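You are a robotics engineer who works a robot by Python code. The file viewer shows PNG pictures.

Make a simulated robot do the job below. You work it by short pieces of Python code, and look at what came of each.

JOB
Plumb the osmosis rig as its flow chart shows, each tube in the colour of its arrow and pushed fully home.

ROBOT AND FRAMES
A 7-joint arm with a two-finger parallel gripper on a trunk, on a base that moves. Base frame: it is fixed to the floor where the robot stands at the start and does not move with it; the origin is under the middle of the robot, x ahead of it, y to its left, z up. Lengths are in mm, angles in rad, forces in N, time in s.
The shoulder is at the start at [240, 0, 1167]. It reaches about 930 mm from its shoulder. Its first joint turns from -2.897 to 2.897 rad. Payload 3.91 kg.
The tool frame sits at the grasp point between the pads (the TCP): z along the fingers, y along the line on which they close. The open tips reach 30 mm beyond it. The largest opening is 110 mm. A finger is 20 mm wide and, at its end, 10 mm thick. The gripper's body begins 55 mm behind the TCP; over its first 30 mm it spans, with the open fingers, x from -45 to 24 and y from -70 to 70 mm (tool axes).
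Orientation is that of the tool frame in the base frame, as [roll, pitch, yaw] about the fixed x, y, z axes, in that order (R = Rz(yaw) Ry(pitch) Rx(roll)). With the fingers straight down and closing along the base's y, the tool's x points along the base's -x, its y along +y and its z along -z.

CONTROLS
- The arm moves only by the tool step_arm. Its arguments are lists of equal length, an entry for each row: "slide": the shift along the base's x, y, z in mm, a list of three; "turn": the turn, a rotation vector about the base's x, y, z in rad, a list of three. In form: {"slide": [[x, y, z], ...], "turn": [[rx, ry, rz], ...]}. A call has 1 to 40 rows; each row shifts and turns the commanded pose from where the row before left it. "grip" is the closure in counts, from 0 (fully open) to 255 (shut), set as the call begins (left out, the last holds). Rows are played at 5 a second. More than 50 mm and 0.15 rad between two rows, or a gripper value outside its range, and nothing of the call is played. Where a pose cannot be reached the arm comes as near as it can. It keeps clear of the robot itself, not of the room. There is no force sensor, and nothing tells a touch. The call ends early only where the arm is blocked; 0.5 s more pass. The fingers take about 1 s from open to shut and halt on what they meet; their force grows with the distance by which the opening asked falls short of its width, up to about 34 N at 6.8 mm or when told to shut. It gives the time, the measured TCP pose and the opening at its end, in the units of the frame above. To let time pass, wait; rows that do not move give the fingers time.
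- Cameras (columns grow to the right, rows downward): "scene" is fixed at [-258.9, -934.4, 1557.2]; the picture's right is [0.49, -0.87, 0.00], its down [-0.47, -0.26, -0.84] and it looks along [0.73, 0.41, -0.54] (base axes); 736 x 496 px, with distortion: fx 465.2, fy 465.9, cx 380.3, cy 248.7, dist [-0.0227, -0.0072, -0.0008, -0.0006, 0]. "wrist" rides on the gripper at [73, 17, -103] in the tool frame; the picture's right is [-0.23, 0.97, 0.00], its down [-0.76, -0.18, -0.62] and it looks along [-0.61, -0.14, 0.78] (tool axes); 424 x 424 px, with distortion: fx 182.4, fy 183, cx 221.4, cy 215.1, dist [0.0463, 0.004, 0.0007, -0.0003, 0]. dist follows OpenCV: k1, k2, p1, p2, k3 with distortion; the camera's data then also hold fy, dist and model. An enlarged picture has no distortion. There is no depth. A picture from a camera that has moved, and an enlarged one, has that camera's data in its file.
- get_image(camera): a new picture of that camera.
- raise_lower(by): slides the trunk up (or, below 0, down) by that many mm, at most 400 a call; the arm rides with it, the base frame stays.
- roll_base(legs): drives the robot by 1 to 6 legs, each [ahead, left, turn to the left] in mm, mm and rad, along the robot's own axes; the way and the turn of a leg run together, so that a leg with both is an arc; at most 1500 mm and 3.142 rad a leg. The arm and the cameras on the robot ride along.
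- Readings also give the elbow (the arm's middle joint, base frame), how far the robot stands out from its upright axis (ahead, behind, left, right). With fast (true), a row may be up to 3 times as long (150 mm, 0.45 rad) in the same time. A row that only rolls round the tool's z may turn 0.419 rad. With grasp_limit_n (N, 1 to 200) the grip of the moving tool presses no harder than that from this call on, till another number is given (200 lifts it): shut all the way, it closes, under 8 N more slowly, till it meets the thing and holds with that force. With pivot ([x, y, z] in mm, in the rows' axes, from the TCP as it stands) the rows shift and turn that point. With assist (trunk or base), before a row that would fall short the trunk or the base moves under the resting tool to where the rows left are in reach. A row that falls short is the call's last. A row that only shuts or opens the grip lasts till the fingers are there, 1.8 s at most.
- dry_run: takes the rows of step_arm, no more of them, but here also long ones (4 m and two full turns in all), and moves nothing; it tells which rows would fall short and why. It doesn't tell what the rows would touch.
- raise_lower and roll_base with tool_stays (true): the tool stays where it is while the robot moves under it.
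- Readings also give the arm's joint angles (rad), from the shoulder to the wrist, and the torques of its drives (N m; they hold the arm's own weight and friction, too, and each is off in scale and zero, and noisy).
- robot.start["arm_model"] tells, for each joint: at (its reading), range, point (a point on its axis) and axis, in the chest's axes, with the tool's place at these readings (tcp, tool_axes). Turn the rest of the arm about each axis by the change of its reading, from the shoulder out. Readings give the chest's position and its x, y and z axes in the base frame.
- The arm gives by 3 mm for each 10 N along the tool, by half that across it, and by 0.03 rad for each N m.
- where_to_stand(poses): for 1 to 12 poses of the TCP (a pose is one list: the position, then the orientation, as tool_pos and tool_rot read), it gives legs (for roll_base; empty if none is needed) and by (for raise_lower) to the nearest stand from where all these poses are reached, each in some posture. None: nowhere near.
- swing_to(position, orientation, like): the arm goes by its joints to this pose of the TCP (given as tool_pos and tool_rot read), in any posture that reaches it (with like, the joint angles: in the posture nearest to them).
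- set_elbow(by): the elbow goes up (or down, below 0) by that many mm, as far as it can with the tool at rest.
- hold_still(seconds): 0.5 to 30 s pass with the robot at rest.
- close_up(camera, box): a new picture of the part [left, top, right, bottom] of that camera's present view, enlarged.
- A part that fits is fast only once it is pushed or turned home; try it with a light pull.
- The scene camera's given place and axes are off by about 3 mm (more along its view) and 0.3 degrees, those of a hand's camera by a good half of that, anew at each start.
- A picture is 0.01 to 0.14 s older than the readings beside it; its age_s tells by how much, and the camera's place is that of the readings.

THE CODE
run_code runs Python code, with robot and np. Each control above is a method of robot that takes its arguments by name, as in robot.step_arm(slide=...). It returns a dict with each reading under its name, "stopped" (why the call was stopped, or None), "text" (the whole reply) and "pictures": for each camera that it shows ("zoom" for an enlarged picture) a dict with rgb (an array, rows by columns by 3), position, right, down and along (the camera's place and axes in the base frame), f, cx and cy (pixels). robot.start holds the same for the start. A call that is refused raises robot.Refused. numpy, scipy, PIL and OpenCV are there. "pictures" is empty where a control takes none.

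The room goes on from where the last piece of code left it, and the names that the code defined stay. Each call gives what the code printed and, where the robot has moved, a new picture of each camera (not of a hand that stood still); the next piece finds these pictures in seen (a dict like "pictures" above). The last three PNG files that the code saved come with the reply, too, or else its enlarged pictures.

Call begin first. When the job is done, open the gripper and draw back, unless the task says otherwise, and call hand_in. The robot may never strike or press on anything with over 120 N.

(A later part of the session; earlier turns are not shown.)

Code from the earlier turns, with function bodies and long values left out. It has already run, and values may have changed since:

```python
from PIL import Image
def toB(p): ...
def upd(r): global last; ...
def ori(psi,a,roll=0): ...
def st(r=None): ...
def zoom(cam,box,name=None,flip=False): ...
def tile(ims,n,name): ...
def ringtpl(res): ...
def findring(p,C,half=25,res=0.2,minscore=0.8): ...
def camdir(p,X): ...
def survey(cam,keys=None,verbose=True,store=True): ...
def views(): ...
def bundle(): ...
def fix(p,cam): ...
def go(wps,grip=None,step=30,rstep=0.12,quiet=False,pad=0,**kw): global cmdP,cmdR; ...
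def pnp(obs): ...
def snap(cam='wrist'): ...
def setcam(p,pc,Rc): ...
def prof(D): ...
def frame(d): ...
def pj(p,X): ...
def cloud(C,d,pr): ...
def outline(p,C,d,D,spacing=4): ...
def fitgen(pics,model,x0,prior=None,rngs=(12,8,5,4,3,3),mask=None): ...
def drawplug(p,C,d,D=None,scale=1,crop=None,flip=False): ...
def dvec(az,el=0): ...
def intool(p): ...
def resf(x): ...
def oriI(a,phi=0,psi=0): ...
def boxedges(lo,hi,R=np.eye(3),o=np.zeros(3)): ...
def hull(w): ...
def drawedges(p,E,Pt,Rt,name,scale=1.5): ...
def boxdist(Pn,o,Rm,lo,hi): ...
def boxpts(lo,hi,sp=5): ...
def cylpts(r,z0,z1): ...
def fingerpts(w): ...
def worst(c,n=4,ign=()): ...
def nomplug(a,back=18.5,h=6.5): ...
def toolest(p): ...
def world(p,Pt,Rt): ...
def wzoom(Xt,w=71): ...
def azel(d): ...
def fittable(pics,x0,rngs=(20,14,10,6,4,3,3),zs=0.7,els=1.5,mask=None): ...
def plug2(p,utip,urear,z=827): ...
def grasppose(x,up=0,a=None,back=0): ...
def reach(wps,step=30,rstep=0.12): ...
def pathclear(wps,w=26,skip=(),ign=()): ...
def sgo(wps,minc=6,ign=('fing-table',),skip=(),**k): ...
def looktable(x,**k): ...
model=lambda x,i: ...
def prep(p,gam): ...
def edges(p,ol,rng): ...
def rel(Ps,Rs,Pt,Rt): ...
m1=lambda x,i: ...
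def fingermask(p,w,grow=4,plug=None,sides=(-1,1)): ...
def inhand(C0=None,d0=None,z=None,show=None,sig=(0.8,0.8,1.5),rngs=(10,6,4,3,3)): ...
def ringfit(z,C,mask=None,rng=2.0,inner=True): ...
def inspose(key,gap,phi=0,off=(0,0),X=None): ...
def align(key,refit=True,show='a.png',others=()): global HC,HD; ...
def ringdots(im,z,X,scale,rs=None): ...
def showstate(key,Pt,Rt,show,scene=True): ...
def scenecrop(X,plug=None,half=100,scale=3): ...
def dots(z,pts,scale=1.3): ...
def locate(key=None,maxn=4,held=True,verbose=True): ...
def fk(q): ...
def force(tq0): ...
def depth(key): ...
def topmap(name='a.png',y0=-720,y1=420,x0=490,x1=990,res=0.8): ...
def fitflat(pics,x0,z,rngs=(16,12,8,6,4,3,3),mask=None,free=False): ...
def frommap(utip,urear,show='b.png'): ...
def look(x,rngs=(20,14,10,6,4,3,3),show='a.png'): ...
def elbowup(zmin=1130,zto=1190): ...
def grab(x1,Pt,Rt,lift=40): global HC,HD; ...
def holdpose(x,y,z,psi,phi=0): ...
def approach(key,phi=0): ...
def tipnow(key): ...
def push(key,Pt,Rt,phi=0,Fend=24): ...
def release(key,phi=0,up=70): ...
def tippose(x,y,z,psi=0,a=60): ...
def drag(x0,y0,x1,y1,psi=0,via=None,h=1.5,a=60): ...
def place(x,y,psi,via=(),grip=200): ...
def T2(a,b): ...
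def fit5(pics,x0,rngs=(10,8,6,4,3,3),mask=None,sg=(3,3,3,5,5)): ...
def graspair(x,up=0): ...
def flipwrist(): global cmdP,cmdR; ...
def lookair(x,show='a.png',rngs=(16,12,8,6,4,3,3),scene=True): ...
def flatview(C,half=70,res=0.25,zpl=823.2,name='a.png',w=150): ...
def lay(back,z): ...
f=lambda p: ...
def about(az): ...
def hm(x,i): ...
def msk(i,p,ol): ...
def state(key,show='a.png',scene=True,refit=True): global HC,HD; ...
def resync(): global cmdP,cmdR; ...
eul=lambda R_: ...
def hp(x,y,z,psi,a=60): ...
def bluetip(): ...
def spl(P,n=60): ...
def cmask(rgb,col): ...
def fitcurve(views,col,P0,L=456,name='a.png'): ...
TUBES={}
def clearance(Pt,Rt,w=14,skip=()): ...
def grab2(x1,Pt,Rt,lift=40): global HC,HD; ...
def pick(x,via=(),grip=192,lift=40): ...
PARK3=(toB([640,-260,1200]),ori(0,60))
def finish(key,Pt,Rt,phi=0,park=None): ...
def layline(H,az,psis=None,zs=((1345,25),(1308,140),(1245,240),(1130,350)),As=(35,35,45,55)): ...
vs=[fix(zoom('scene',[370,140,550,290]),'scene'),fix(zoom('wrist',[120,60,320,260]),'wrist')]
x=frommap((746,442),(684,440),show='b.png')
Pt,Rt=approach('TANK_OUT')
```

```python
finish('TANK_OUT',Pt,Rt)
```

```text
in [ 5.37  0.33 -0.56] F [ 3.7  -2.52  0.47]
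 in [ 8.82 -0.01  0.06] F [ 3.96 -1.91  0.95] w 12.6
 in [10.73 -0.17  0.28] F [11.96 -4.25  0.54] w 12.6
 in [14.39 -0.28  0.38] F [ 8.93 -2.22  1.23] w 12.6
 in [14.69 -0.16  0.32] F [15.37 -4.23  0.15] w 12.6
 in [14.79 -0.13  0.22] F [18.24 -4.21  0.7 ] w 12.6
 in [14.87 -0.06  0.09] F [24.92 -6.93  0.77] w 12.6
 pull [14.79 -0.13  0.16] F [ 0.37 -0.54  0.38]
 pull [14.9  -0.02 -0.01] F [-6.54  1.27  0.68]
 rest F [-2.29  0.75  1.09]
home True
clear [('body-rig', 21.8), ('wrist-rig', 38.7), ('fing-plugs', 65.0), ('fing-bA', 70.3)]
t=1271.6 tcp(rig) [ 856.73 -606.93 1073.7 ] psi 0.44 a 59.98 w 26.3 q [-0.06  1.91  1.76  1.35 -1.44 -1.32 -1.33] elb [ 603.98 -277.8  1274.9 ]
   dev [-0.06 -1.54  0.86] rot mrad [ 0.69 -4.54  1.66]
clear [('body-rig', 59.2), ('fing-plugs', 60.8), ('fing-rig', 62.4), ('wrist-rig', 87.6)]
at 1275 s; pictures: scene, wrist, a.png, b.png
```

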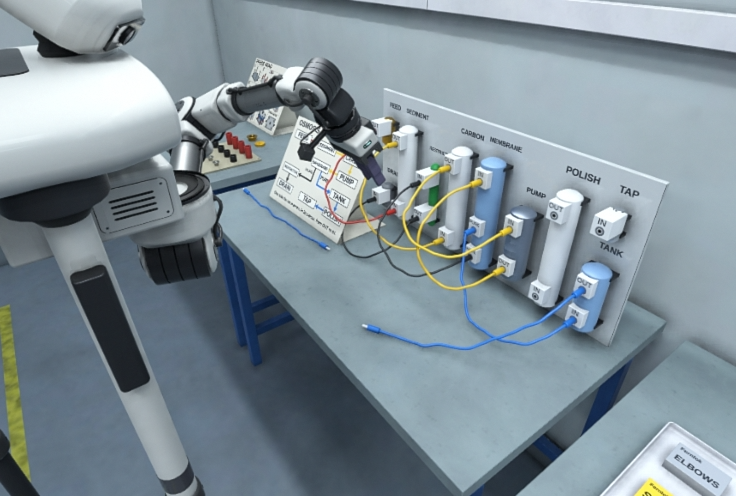

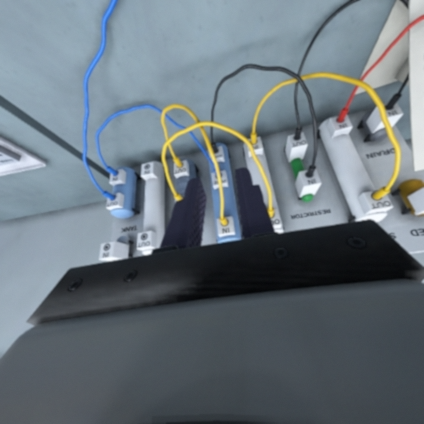

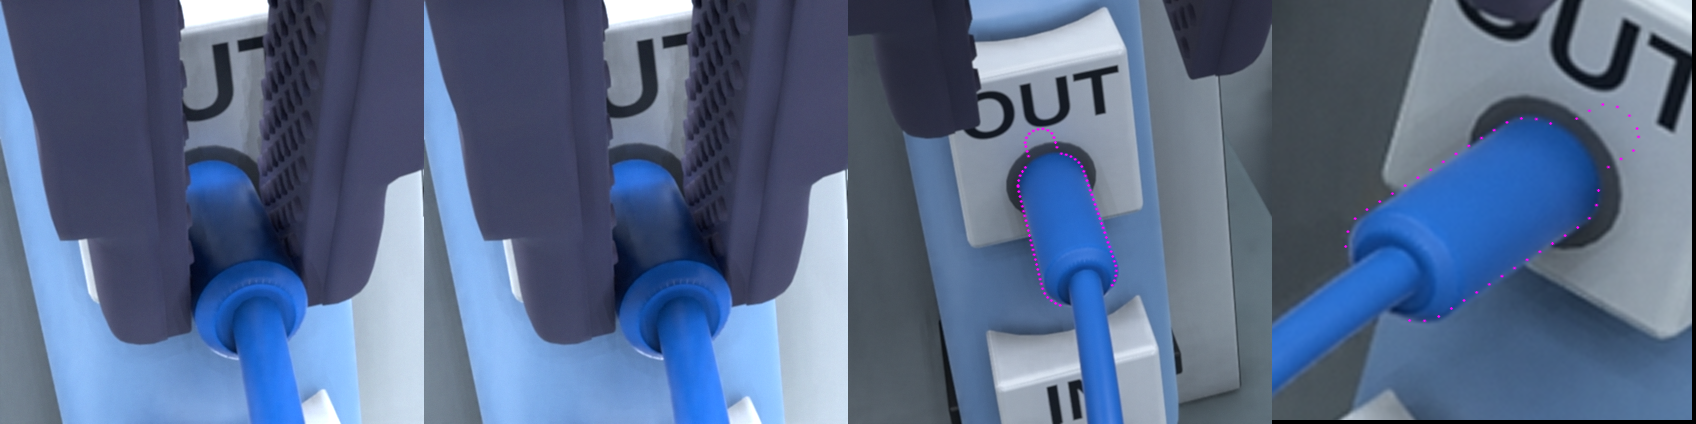

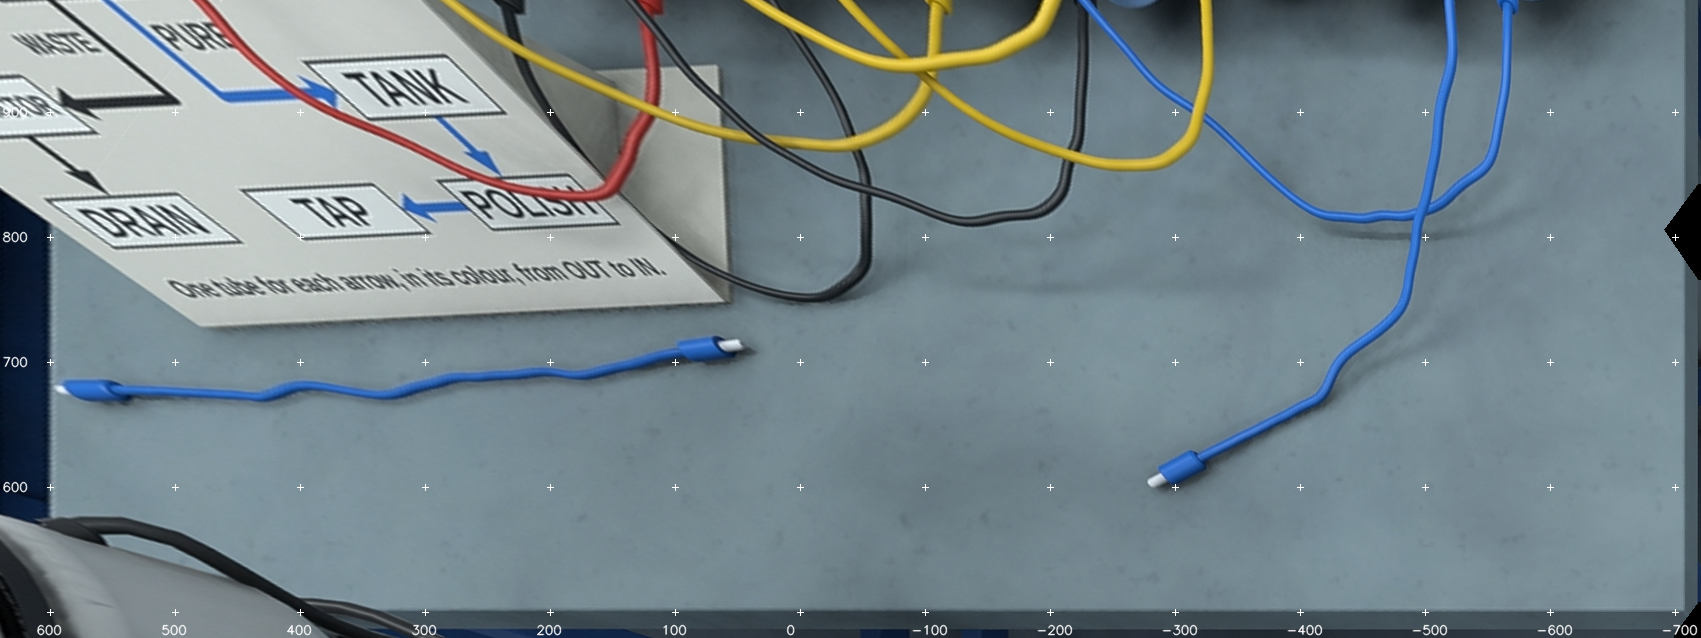

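```python
x=frommap((1148,484),(1201,458),show='b.png')
via=[(toB([590,-380,1100]),ori(60,60))]
if not reach(via+[grasppose(x,120,back=10),grasppose(x,0)]):
    sgo([(toB([620,-430,1170]),ori(0,60))],step=35,pad=1); elbowup(1250,1290); flipwrist()
pick(x,via=via)
```

```text
scene plug [ 608.46 -295.16  827.    117.68    0.  ] [(62, 0.47)] init [ 608.62 -294.68  827.    116.13    0.  ]
would fall short: row 14, 15, 16, 17, 18, 20, 22 (row 14: joint 2, 7 at its end (1 is at the shoulder); short by 6.0 mm and 0.052 rad; another posture of the arm reaches the last pose; with assist the robot looks for a place from which the rows are in reach)
clear [('fing-yC', 161.7), ('fing-yB', 167.6), ('fing-plugs', 233.9), ('body-yC', 240.4)]
t=1276.4 tcp(rig) [ 620.17 -431.25 1171.  ] psi -0.05 a 59.86 w 26.3 q [-0.73  1.96  1.12  2.3  -1.63 -1.67 -1.64] elb [ 524.31  -72.62 1312.4 ]
   dev [ 0.17 -1.25  1.  ] rot mrad [-0.51 -2.4  -0.89]
[-0.73  1.96  1.12  2.3   1.51  1.67  1.5 ]
t=1282.9 tcp(rig) [ 620.58 -429.44 1170.2 ] psi -0.05 a 59.81 w 26.3 q [-0.74  1.97  1.12  2.31  1.51  1.65  1.5 ] elb [ 518.56  -67.5  1315.8 ]
clear [('body-yC', 40.8), ('body-yB', 52.3), ('wrist-yC', 52.4), ('wrist-yB', 56.3)]
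t=1287.9 tcp(rig) [ 623.57 -320.64  874.8 ] psi 117.67 a 60.03 w 26.3 q [-0.56  1.77  2.    2.    1.41  1.6  -0.27] elb [ 579.92 -104.22 1217.3 ]
   dev [ 0.64  2.09 -1.68] rot mrad [ 0.11 -1.5  -0.09]
plug [ 609.22 -295.2   826.3   117.89    0.  ] [(110, 0.32)] free [ 609.61 -296.2   827.15  117.74   -0.86] [(111, 0.13)]
plug [ 608.27 -295.8   827.11  117.86   -0.54] [(106, 0.18)]
touch F [ 0.04 -1.72  2.47]
width 12.3
t=1292.1 tcp(rig) [ 620.59 -319.33  892.1 ] psi 117.99 a 60.66 w 12.3 q [-0.59  1.8   1.97  2.03  1.38  1.6  -0.27] elb [ 571.8   -96.43 1226.8 ]
   dev [-1.26 -0.2  -0.26] rot mrad [-1.72  1.94  0.77]
inhand along,up,pitch,y,yaw [ 0.78  0.18  0.85  0.21 -0.04] [(42, 0.17)]
at 1292 s; pictures: scene, wrist, b.png, a.png
```

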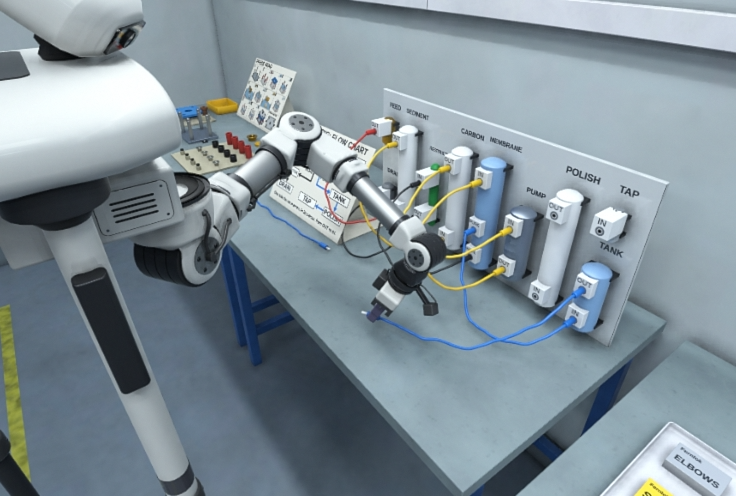

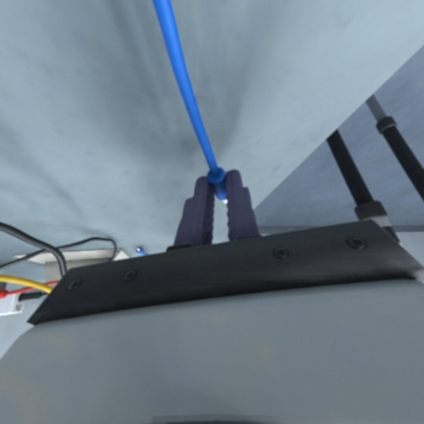

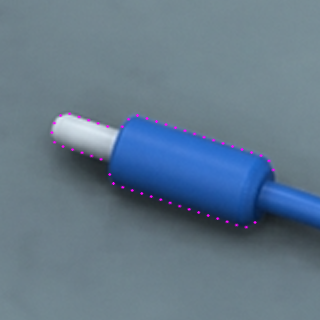

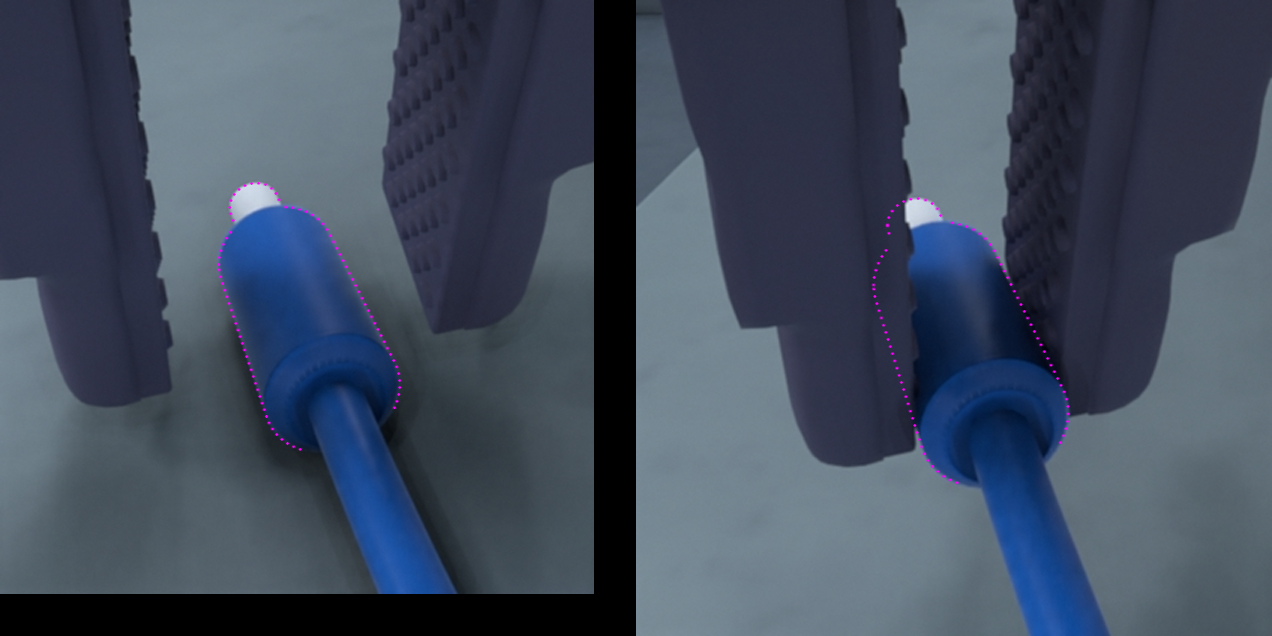

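```python
sgo([hp(612,-340,900,100),hp(680,-440,918,55),hp(790,-497,918,15),hp(860,-507,905,3),inspose('POL_IN',22)],step=14,rstep=0.08,pad=1)
Pt,Rt=approach('POL_IN')
```

```text
clear [('fing-rig', 40.0), ('body-yC', 40.6), ('body-plugs', 46.8), ('body-yB', 47.8)]
t=1299.1 tcp(rig) [ 864.85 -507.57  923.4 ] psi 0.32 a 60.72 w 12.2 q [-0.27  1.79  1.96  1.56  1.87  1.07  1.7 ] elb [ 612.57 -203.14 1227.9 ]
   dev [-0.43 -1.05 -1.31] rot mrad [-1.39 -2.27  4.88]
inhand along,up,pitch,y,yaw [0.24 0.32 2.25 0.27 0.1 ] [(44, 0.21)]
  own ring rejected None
  locate  shift [0. 0. 0.]
  tip - port [-22.66  -1.07  -0.96] az,el [0.4  1.52] w 12.2
inhand along,up,pitch,y,yaw [0.24 0.48 2.6  0.26 0.11] [(45, 0.24)]
  locate POL_IN(53: -0.3 -0.4) shift [0.18 0.25 0.27]
  tip - port [-2.49 -0.12 -0.17] az,el [-0.07  0.12] w 12.2
at 1300 s; pictures: scene, wrist, a.png
```

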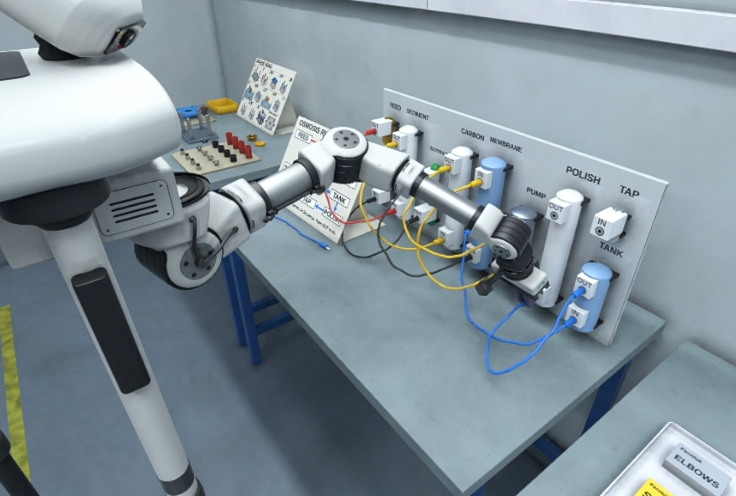

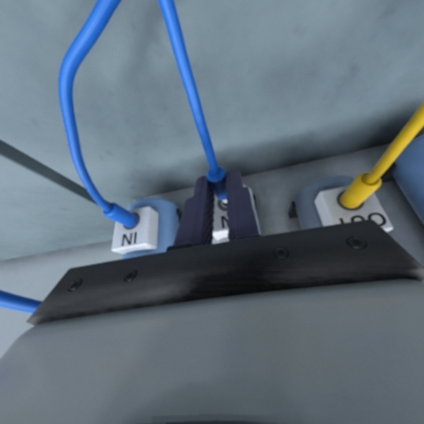

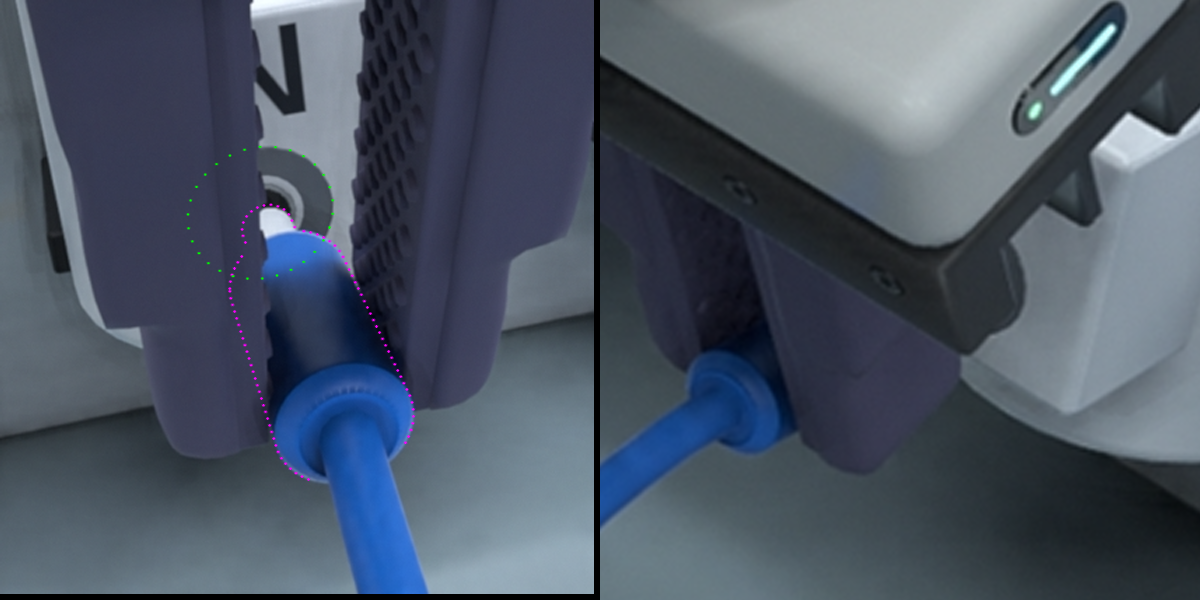

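```python
c=worst(clearance(*inspose('POL_IN',-17))); print(c)
assert all(v>5 for k,v in c if k!='fing-rig')
finish('POL_IN',Pt,Rt)
```

```text
[('fing-rig', 0.4), ('body-rig', 21.9), ('body-plugs', 36.7), ('body-yB', 42.6)]
 in [ 3.62 -0.24  0.71] F [ 4.39 -0.51  1.13]
 in [8.99 0.12 0.24] F [ 6.36 -0.93 -0.1 ] w 12.2
 in [10.5  -0.1  -0.24] F [14.33 -2.92  0.53] w 12.2
 in [14.13 -0.23  0.45] F [12.12 -2.82  1.08] w 12.2
 in [14.5  -0.33  0.39] F [13.14 -1.46  1.99] w 12.2
 in [15.62  0.44  0.22] F [19.   -2.85  0.42] w 12.2
 in [16.65  0.38 -0.14] F [21.16 -2.49  1.6 ] w 12.2
 in [16.82 -0.01 -0.52] F [28.26 -5.44 -0.95] w 12.2
 pull [16.59  0.2  -0.07] F [-7.   2.   5.7]
 rest F [-0.42  0.63  5.29]
home True
clear [('body-rig', 22.1), ('body-plugs', 35.9), ('body-yB', 40.5), ('wrist-rig', 45.2)]
t=1312.1 tcp(rig) [ 859.43 -504.93  997.1 ] psi -0.25 a 62.61 w 26.0 q [-0.3   1.89  1.86  1.57  1.72  1.15  1.8 ] elb [ 599.9  -196.69 1263.9 ]
   dev [-0.98  0.2   0.11] rot mrad [-0.8   2.05  0.67]
clear [('body-plugs', 52.2), ('body-yB', 55.8), ('body-rig', 59.1), ('fing-rig', 59.8)]
at 1315 s; pictures: scene, wrist, a.png, b.png
```

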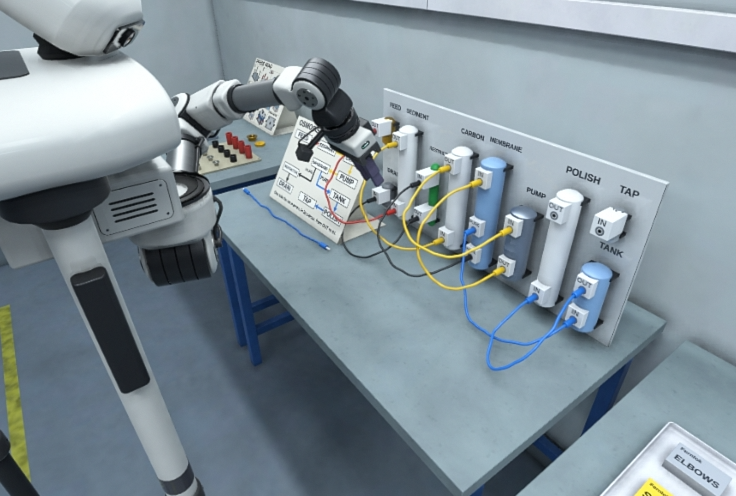

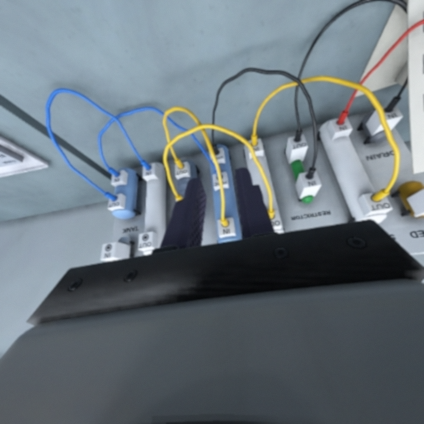

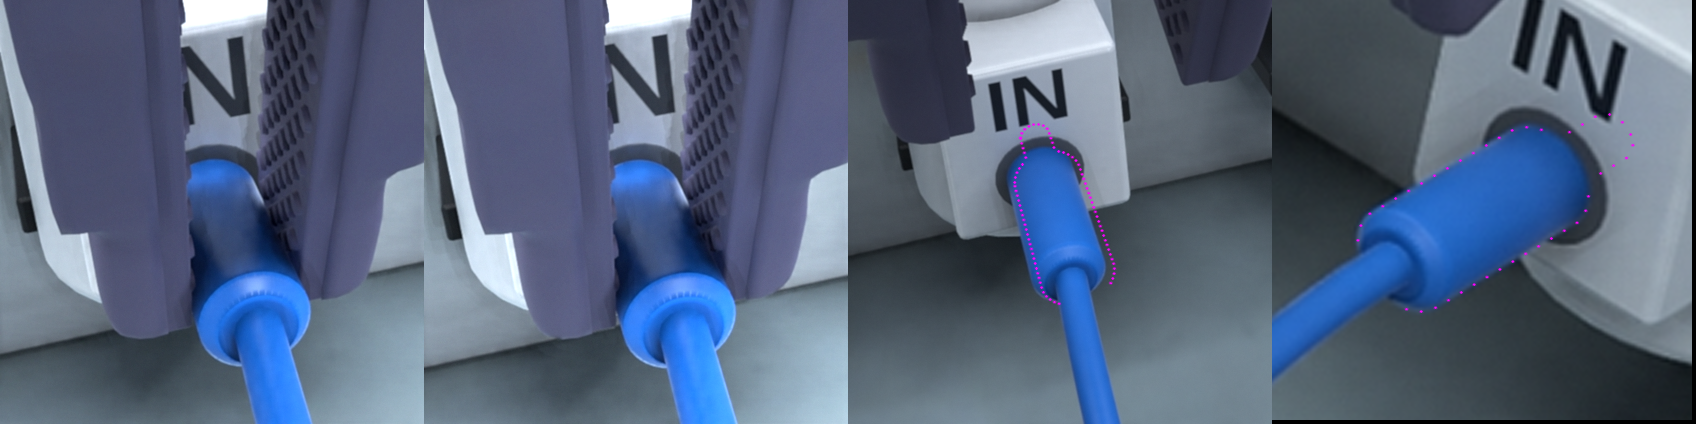

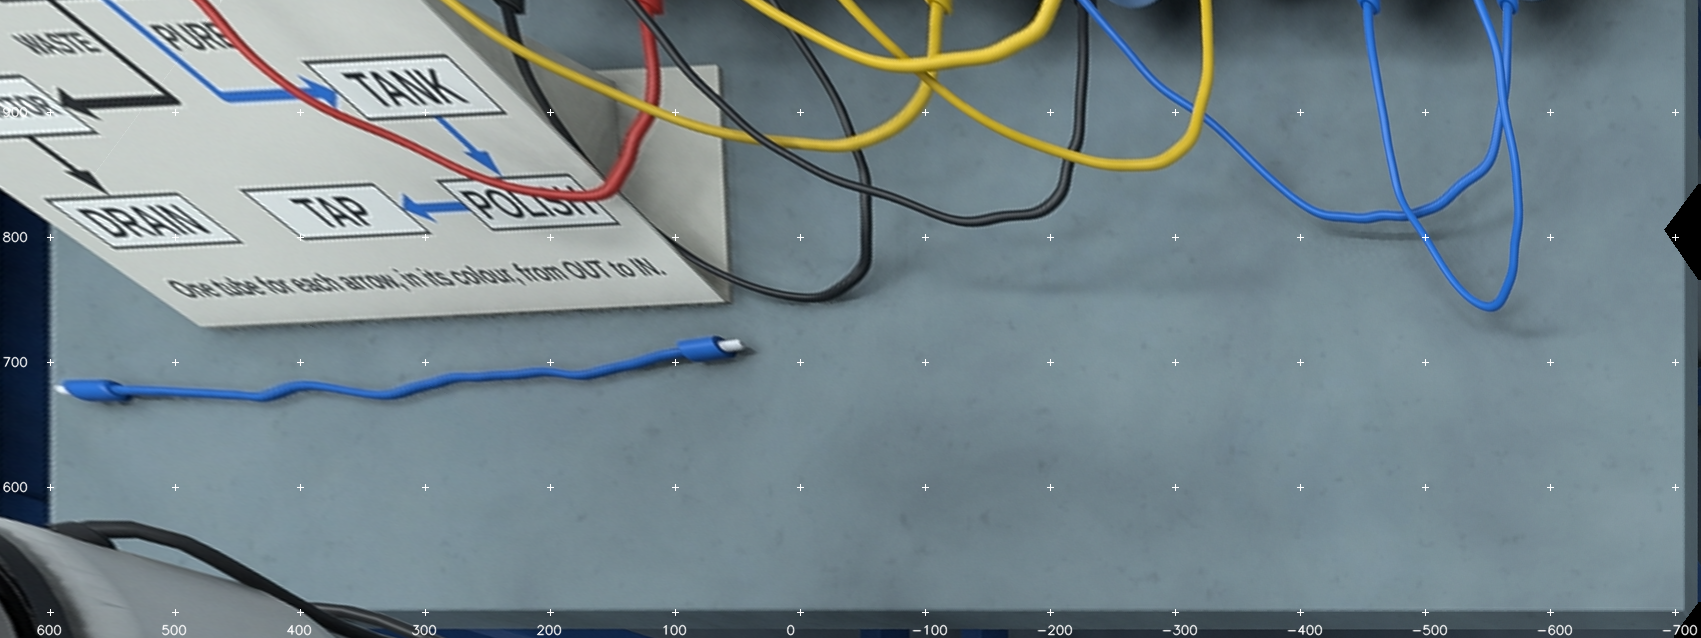

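```python
vs=[fix(zoom('scene',[460,260,620,390]),'scene'),fix(zoom('wrist',[20,60,190,230]),'wrist')]
TUBES['bB']=fitcurve(vs,'b',[(899,-607,980),(790,-625,920),(715,-600,855),(780,-535,860),(899,-507,900)],name='c.png')
print(np.round(TUBES['bB'][::5]).astype(int).tolist())
x=frommap((57,389),(118,391),show='b.png')
sgo([(toB([620,-430,1170]),ori(0,60))],step=35,pad=1); elbowup(1250,1290); flipwrist()
sgo([PARK3],step=35,pad=1)
upd(robot.roll_base(legs=[[-15,110,0]])); resync()
via=[(toB([600,150,1170]),ori(45,60)),(toB([630,450,1080]),ori(80,60))]
print(reach(via+[grasppose(x,120,back=10),grasppose(x,0)]))
```

```text
[[899, -607, 980], [864, -613, 966], [830, -620, 950], [797, -623, 932], [767, -617, 911], [740, -602, 884], [725, -578, 856], [735, -549, 845], [766, -521, 850], [801, -505, 861], [836, -502, 874], [871, -504, 888]]
scene plug [676.5  570.71 827.    89.93   0.  ] [(27, 0.2)] init [676.79 573.32 827.    88.12   0.  ]
clear [('fing-yC', 161.7), ('fing-yB', 167.6), ('fing-plugs', 233.9), ('body-yC', 240.4)]
t=1316.5 tcp(rig) [ 618.03 -433.83 1168.5 ] psi 0.04 a 59.86 w 26.0 q [-0.72  1.95  1.11  2.31  1.51  1.68  1.49] elb [ 531.15  -75.51 1308.9 ]
   dev [-1.97 -3.83 -1.5 ] rot mrad [ 0.51 -2.4   0.7 ]
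[-0.72  1.95  1.11  2.31 -1.63 -1.68 -1.65]
t=1322.0 tcp(rig) [ 620.21 -430.58 1169.2 ] psi -0.08 a 60.15 w 26.0 q [-0.71  1.9   1.1   2.31 -1.61 -1.72 -1.64] elb [ 533.69  -72.1  1294.  ]
clear [('fing-yC', 161.7), ('fing-yB', 167.6), ('fing-plugs', 233.9), ('body-yC', 240.4)]
t=1323.6 tcp(rig) [ 639.24 -261.11 1199.9 ] psi -0.14 a 60.15 w 26.0 q [-1.21  1.73  0.91  2.33 -1.67 -1.72 -1.16] elb [ 409.34   50.32 1242.9 ]
   dev [-0.76 -1.11 -0.1 ] rot mrad [-6.58  2.59 -2.38]
t=1325.4 tcp(rig) [ 622.09 -148.49 1199.4 ] psi -0.08 a 60.15 w 26.0 q [-1.21  1.74  0.91  2.33 -1.67 -1.72 -1.16] elb [ 398.92  165.02 1240.2 ]
base [   8.49 -154.54    0.  ] 0.0 chest [ 145.49 -154.86 1161.  ]
would fall short: row 27, 29, 30, 31, 32 (row 27: the arm is stretched; short by 6.0 mm and 0.0 rad; no clear posture reaches the last pose from here; it does with the base 71.0 mm ahead and 71.0 to the left; with assist the robot looks for a place from which the rows are in reach)
False
at 1325 s; pictures: scene, wrist, c.png, b.png
```

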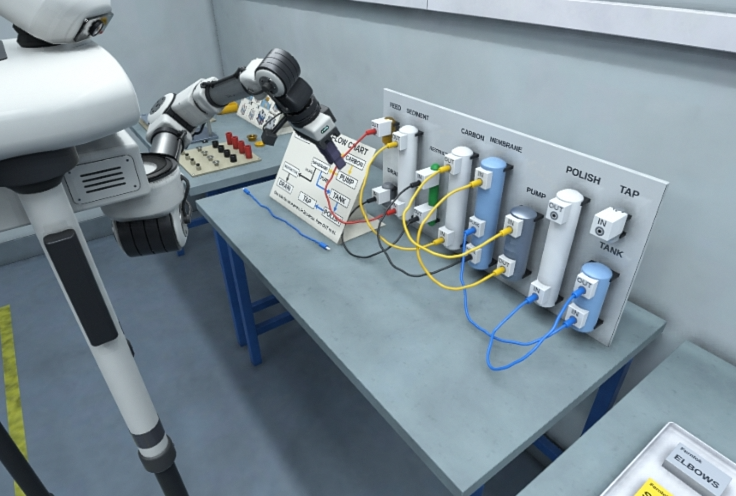

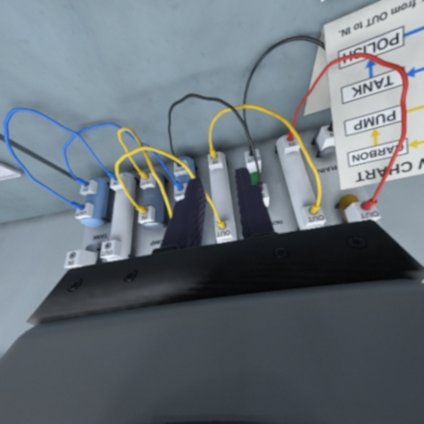

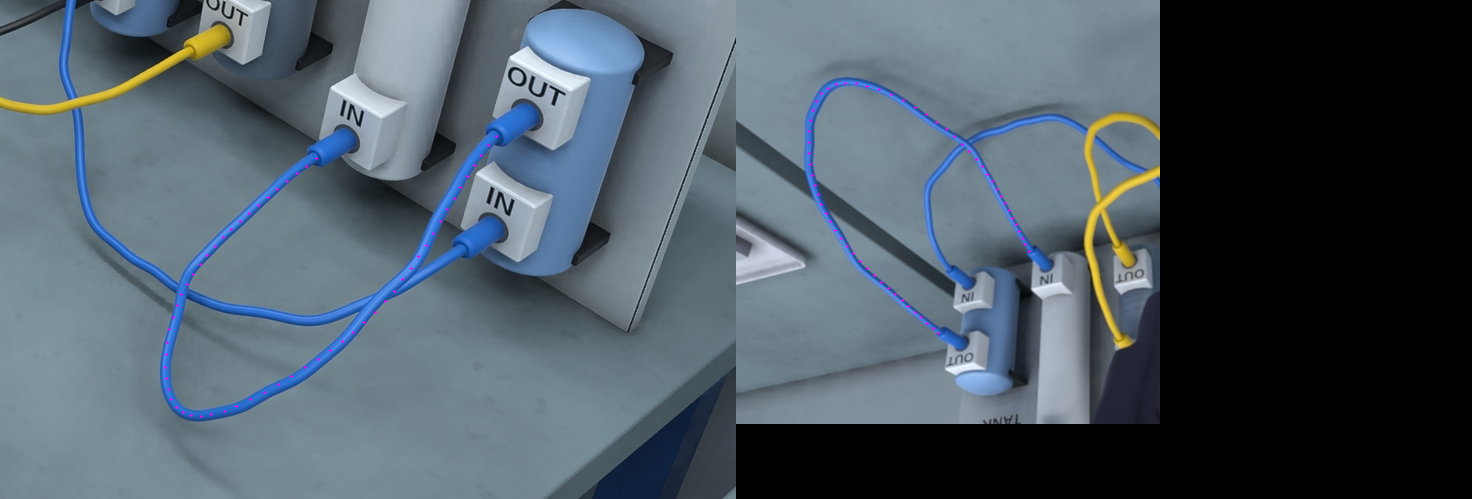

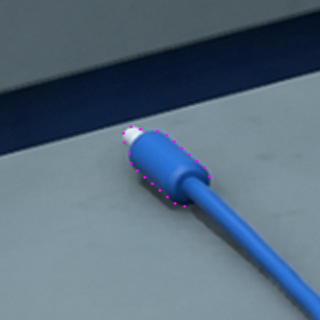

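```python
upd(robot.roll_base(legs=[[5,140,0]])); resync()
via=[(toB([600,200,1170]),ori(45,60)),(toB([630,450,1080]),ori(80,60))]
pick(x,via=via)
```

```text
t=1327.4 tcp(rig) [ 627.9    -8.09 1200.5 ] psi -0.08 a 60.15 w 26.0 q [-1.21  1.74  0.91  2.33 -1.67 -1.72 -1.16] elb [ 400.71  303.87 1242.3 ]
base [  8.21 -15.95   0.  ] 0.0020000000000000018 chest [ 151.09  -15.97 1160.6 ]
clear [('body-chart', 41.1), ('fing-chart', 57.5), ('wrist-chart', 76.0), ('body-strut', 83.1)]
t=1333.1 tcp(rig) [674.64 536.84 876.4 ] psi 89.80 a 59.98 w 27.4 q [-1.44  1.41  1.65  1.23 -0.92 -1.36 -1.46] elb [ 334.19  332.97 1101.4 ]
   dev [-1.83 -2.73 -0.08] rot mrad [ 0.4  -0.51 -2.25]
t=1334.3 tcp(rig) [676.26 536.13 877.1 ] psi 89.83 a 59.92 w 27.4 q [-1.35  1.72  2.09  1.24 -1.32 -1.09 -1.6 ] elb [ 358.19  326.58 1194.1 ]
   dev [-0.21 -3.44  0.62]
plug [677.23 573.42 826.3   90.1    0.  ] [(103, 0.26)] free [677.12 572.63 826.88  90.01  -0.61] [(103, 0.19)]
plug [677.06 571.91 826.46  89.98  -0.39] [(109, 0.26)]
touch F [-1.99 -2.25  1.35]
width 12.6
t=1338.4 tcp(rig) [677.   545.64 890.3 ] psi 90.37 a 60.61 w 12.6 q [-1.35  1.71  2.05  1.19 -1.33 -1.11 -1.56] elb [ 360.51  324.76 1192.1 ]
   dev [-0.44 -2.77 -0.  ] rot mrad [-1.    0.42  1.84]
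inhand along,up,pitch,y,yaw [0.15 0.35 0.44 0.29 0.27] [(55, 0.23)]
at 1338 s; pictures: scene, wrist, a.png
```

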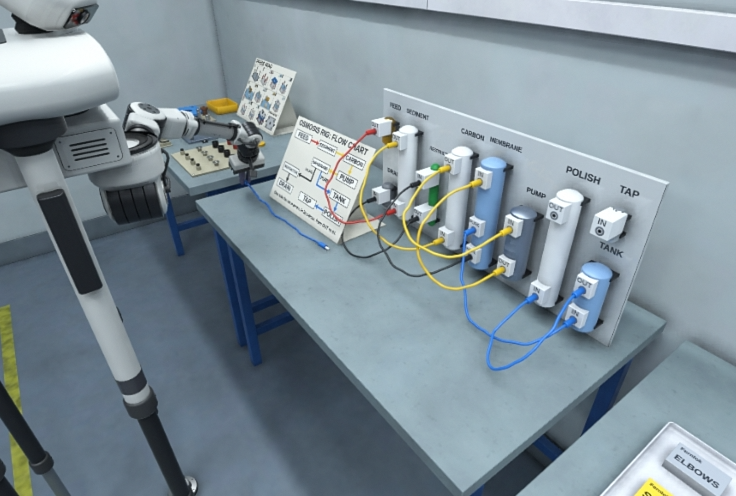

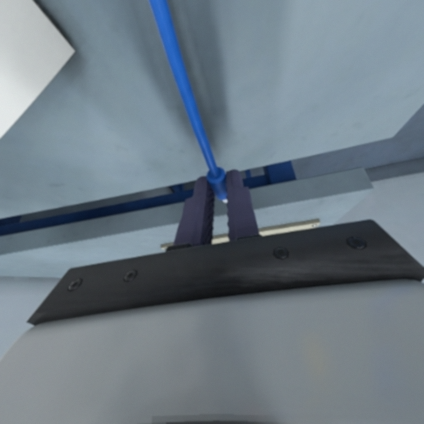

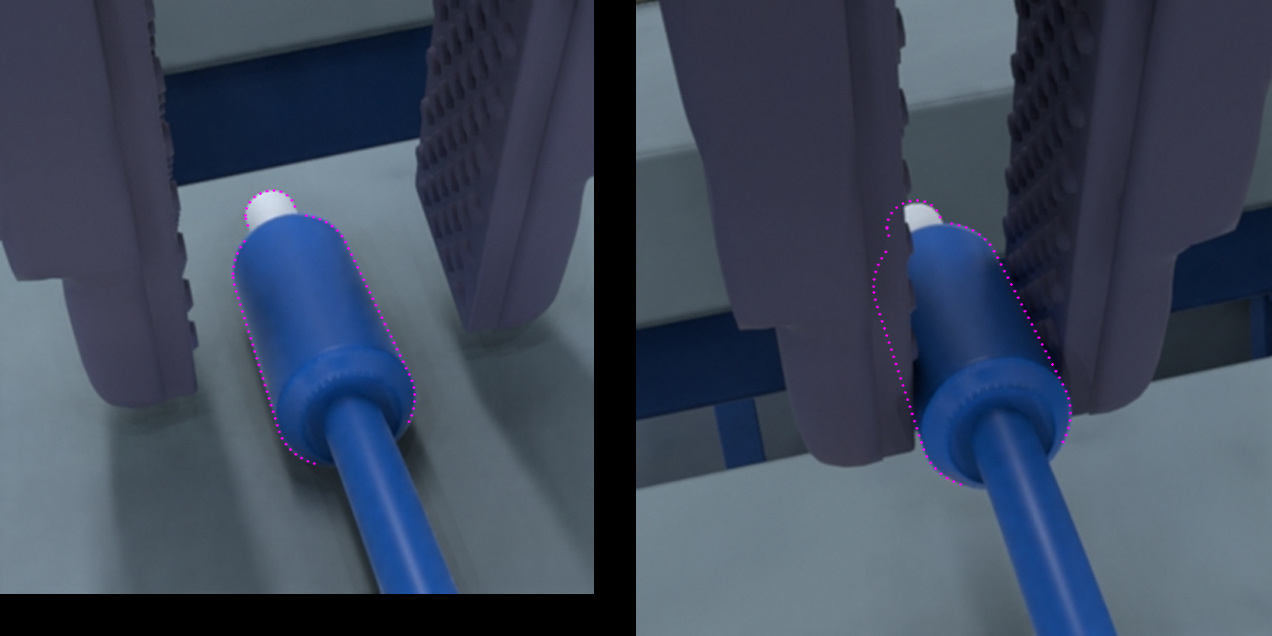

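```python
sgo([hp(625,560,1000,90),hp(605,520,1150,82,55),hp(615,450,1280,62,45),hp(660,380,1370,30,35)],step=14,rstep=0.06,pad=1)
upd(robot.hold_still(seconds=1.5))
Image.fromarray(snap('scene')['rgb']).save('a.png')
sgo([hp(680,30,1370,0,35)],step=14,rstep=0.06,pad=1)
```

```text
clear [('body-chart', 47.3), ('fing-chart', 72.5), ('wrist-chart', 81.7), ('body-strut', 91.5)]
t=1348.3 tcp(rig) [ 631.04  361.38 1380.3 ] psi 30.01 a 34.82 w 12.6 q [-1.81  1.86  0.86  1.8  -1.47 -1.39 -0.63] elb [ 195.69  321.04 1285.8 ]
   dev [ 0.36 -1.36 -0.46] rot mrad [ 2.82 -1.92  0.12]
clear [('fing-rig', 317.2), ('fing-red', 320.0), ('fing-yA', 321.6), ('fing-plugs', 322.2)]
t=1356.2 tcp(rig) [ 647.58   27.42 1379.5 ] psi 0.02 a 35.00 w 12.6 q [-1.43  1.96  0.66  2.14 -1.64 -1.47 -0.96] elb [ 319.2   300.71 1325.3 ]
   dev [ 1.61 -2.29 -1.26] rot mrad [ 2.06 -0.07  0.35]
at 1356 s; pictures: scene, wrist, a.png
```

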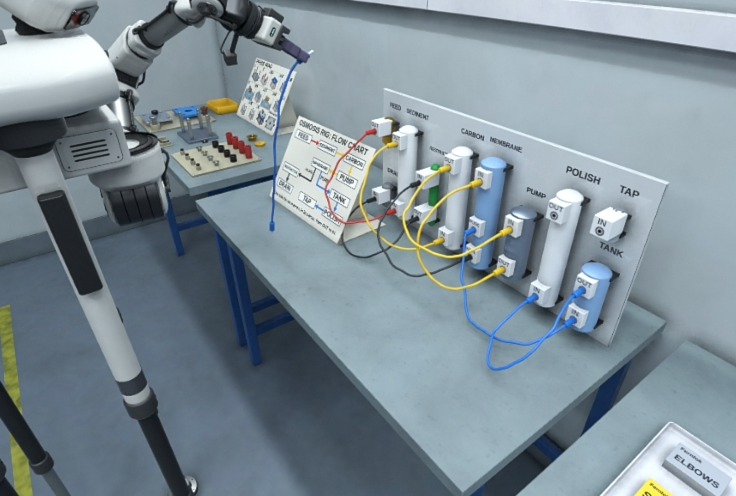

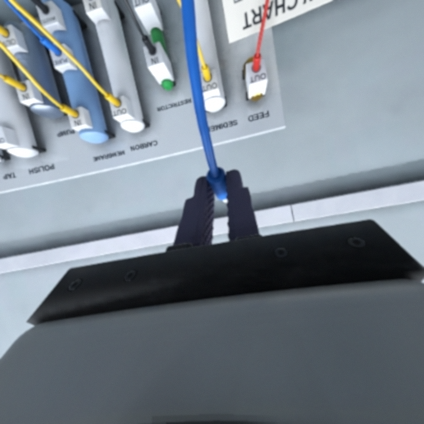

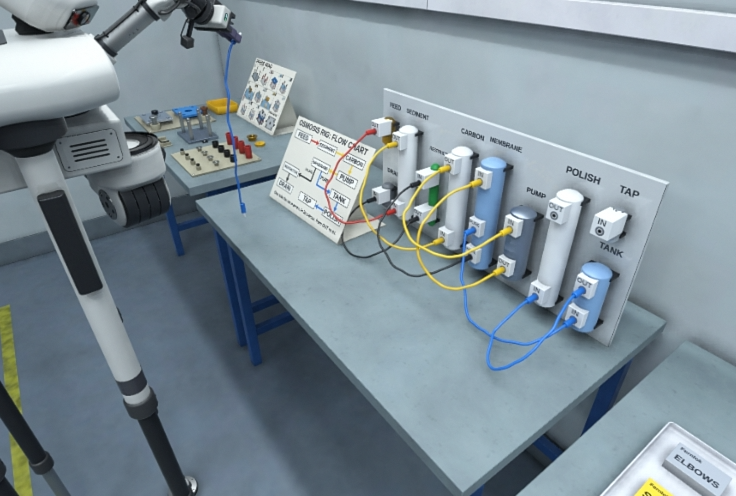

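```python
upd(robot.roll_base(legs=[[10,-245,0]])); resync()
Hh=(630,-372); wl=layline(Hh,-44)
sgo([hp(645,-385,1368,-44,35)],step=12,rstep=0.06,pad=1)
upd(robot.hold_still(seconds=5))
sgo(wl[:3]+[hp(860,-600,1160,-25,55)],step=12,rstep=0.06,pad=2)
upd(robot.hold_still(seconds=1))
topmap('b.png',x0=480,y1=640)
```

```text
t=1361.2 tcp(rig) [ 658.22 -221.53 1378.1 ] psi 0.02 a 35.00 w 12.6 q [-1.43  1.96  0.66  2.14 -1.64 -1.47 -0.96] elb [ 326.5    52.15 1323.7 ]
base [  22.78 -261.64    0.  ] -0.0030000000000000027 chest [ 160.95 -263.63 1160.1 ]
clear [('fing-yC', 304.2), ('fing-rig', 305.5), ('fing-yB', 306.8), ('fing-plugs', 317.4)]
t=1364.6 tcp(rig) [ 618.25 -360.01 1380.9 ] psi -44.15 a 35.00 w 12.6 q [-1.11  1.81  0.6   2.13 -1.89 -1.34 -0.54] elb [ 428.55   34.95 1276.6 ]
   dev [-2.07  1.56  2.14] rot mrad [ 1.43 -1.49 -2.7 ]
clear [('fing-rig', 65.3), ('body-rig', 104.1), ('wrist-rig', 147.1), ('fing-plugs', 170.5)]
t=1376.9 tcp(rig) [ 835.37 -588.14 1180.7 ] psi -25.10 a 54.99 w 12.6 q [-0.27  1.9   1.43  1.51 -1.43 -1.32 -0.87] elb [ 595.83 -207.55 1283.4 ]
   dev [ 1.13  0.16 -1.05] rot mrad [ 1.87 -1.02 -1.77]
at 1378 s; pictures: scene, wrist, b.png
```

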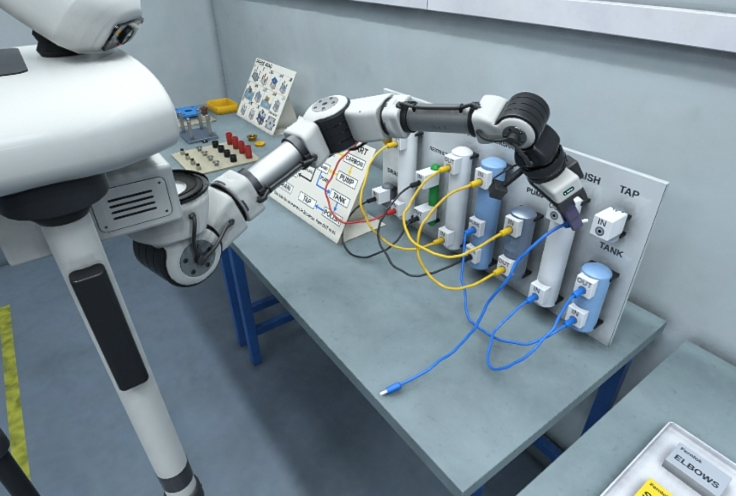

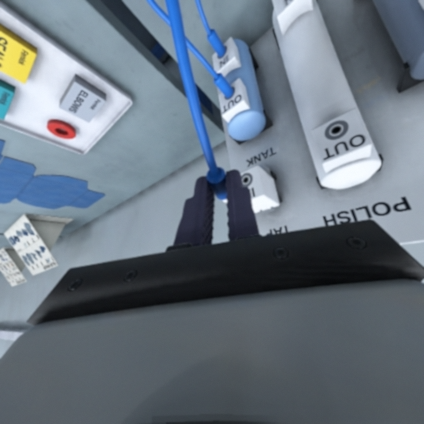

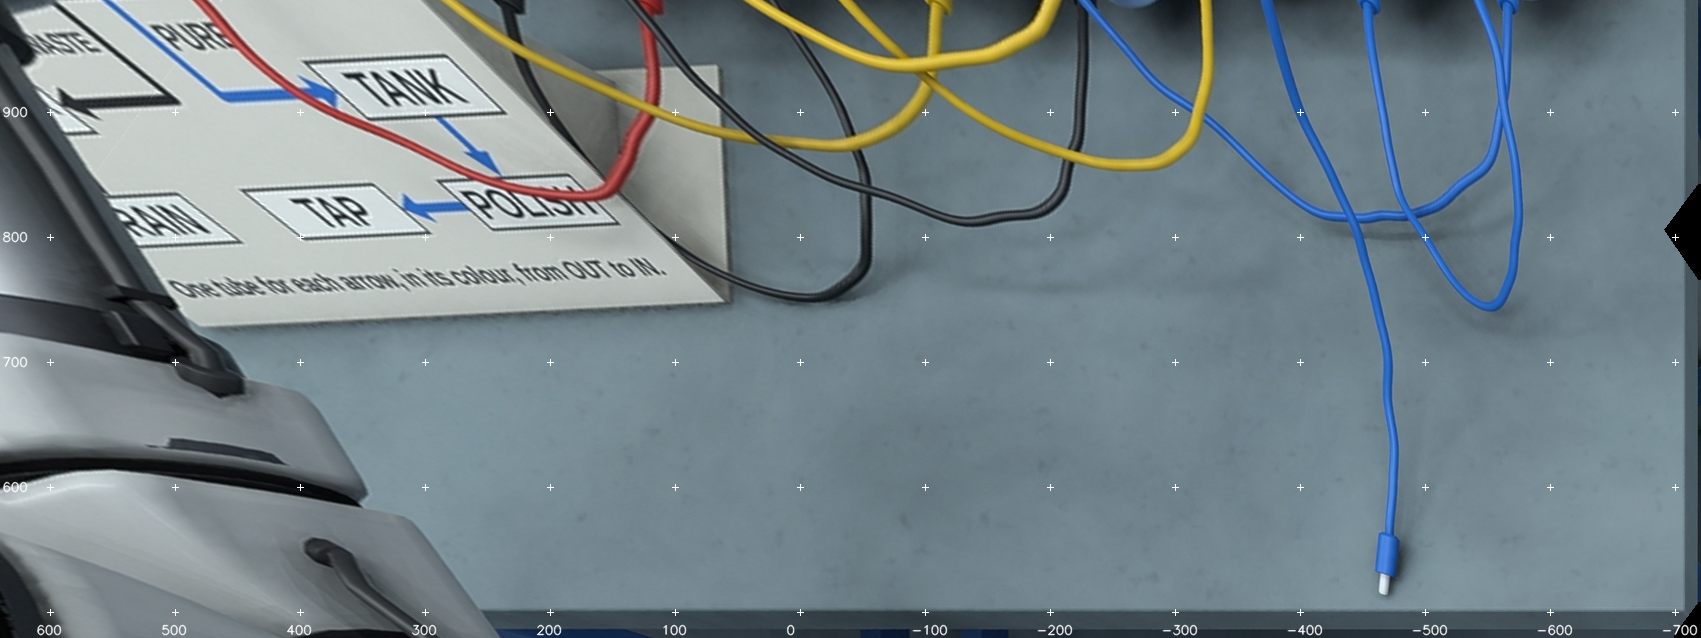

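```python
sgo([hp(885,-606,1135,-6,59),inspose('TAP_IN',22)],step=8,rstep=0.05,pad=1)
Pt,Rt=approach('TAP_IN')
topmap('b.png',x0=480,y1=640)
```

```text
clear [('fing-rig', 39.3), ('body-rig', 66.6), ('wrist-rig', 101.4), ('fing-plugs', 127.3)]
t=1380.4 tcp(rig) [ 865.16 -604.98 1146.4 ] psi -0.31 a 60.49 w 12.6 q [-0.04  1.9   1.57  1.22 -1.4  -1.49 -1.19] elb [ 604.5  -284.46 1273.9 ]
   dev [-0.58  1.3   2.25] rot mrad [-1.36  0.98 -0.69]
inhand along,up,pitch,y,yaw [-0.03  0.07  0.13  0.24  0.16] [(44, 0.32)]
  locate TAP_IN(47: 0.1 0.2) POL_OUT(270: -0.0 0.1) shift [-0.14 -0.04 -0.03]
  tip - port [-23.37   1.09   0.99] az,el [-0.18 -0.39] w 12.6
inhand along,up,pitch,y,yaw [0.01 0.41 0.6  0.36 0.44] [(43, 0.22)]
  locate TAP_IN(45: 0.6 -0.9) POL_OUT(270: 0.2 -0.8) shift [-0.33 -0.4   0.96]
  tip - port [-1.81  0.02  0.11] az,el [0.01 0.69] w 12.6
at 1385 s; pictures: scene, wrist, a.png, b.png
```

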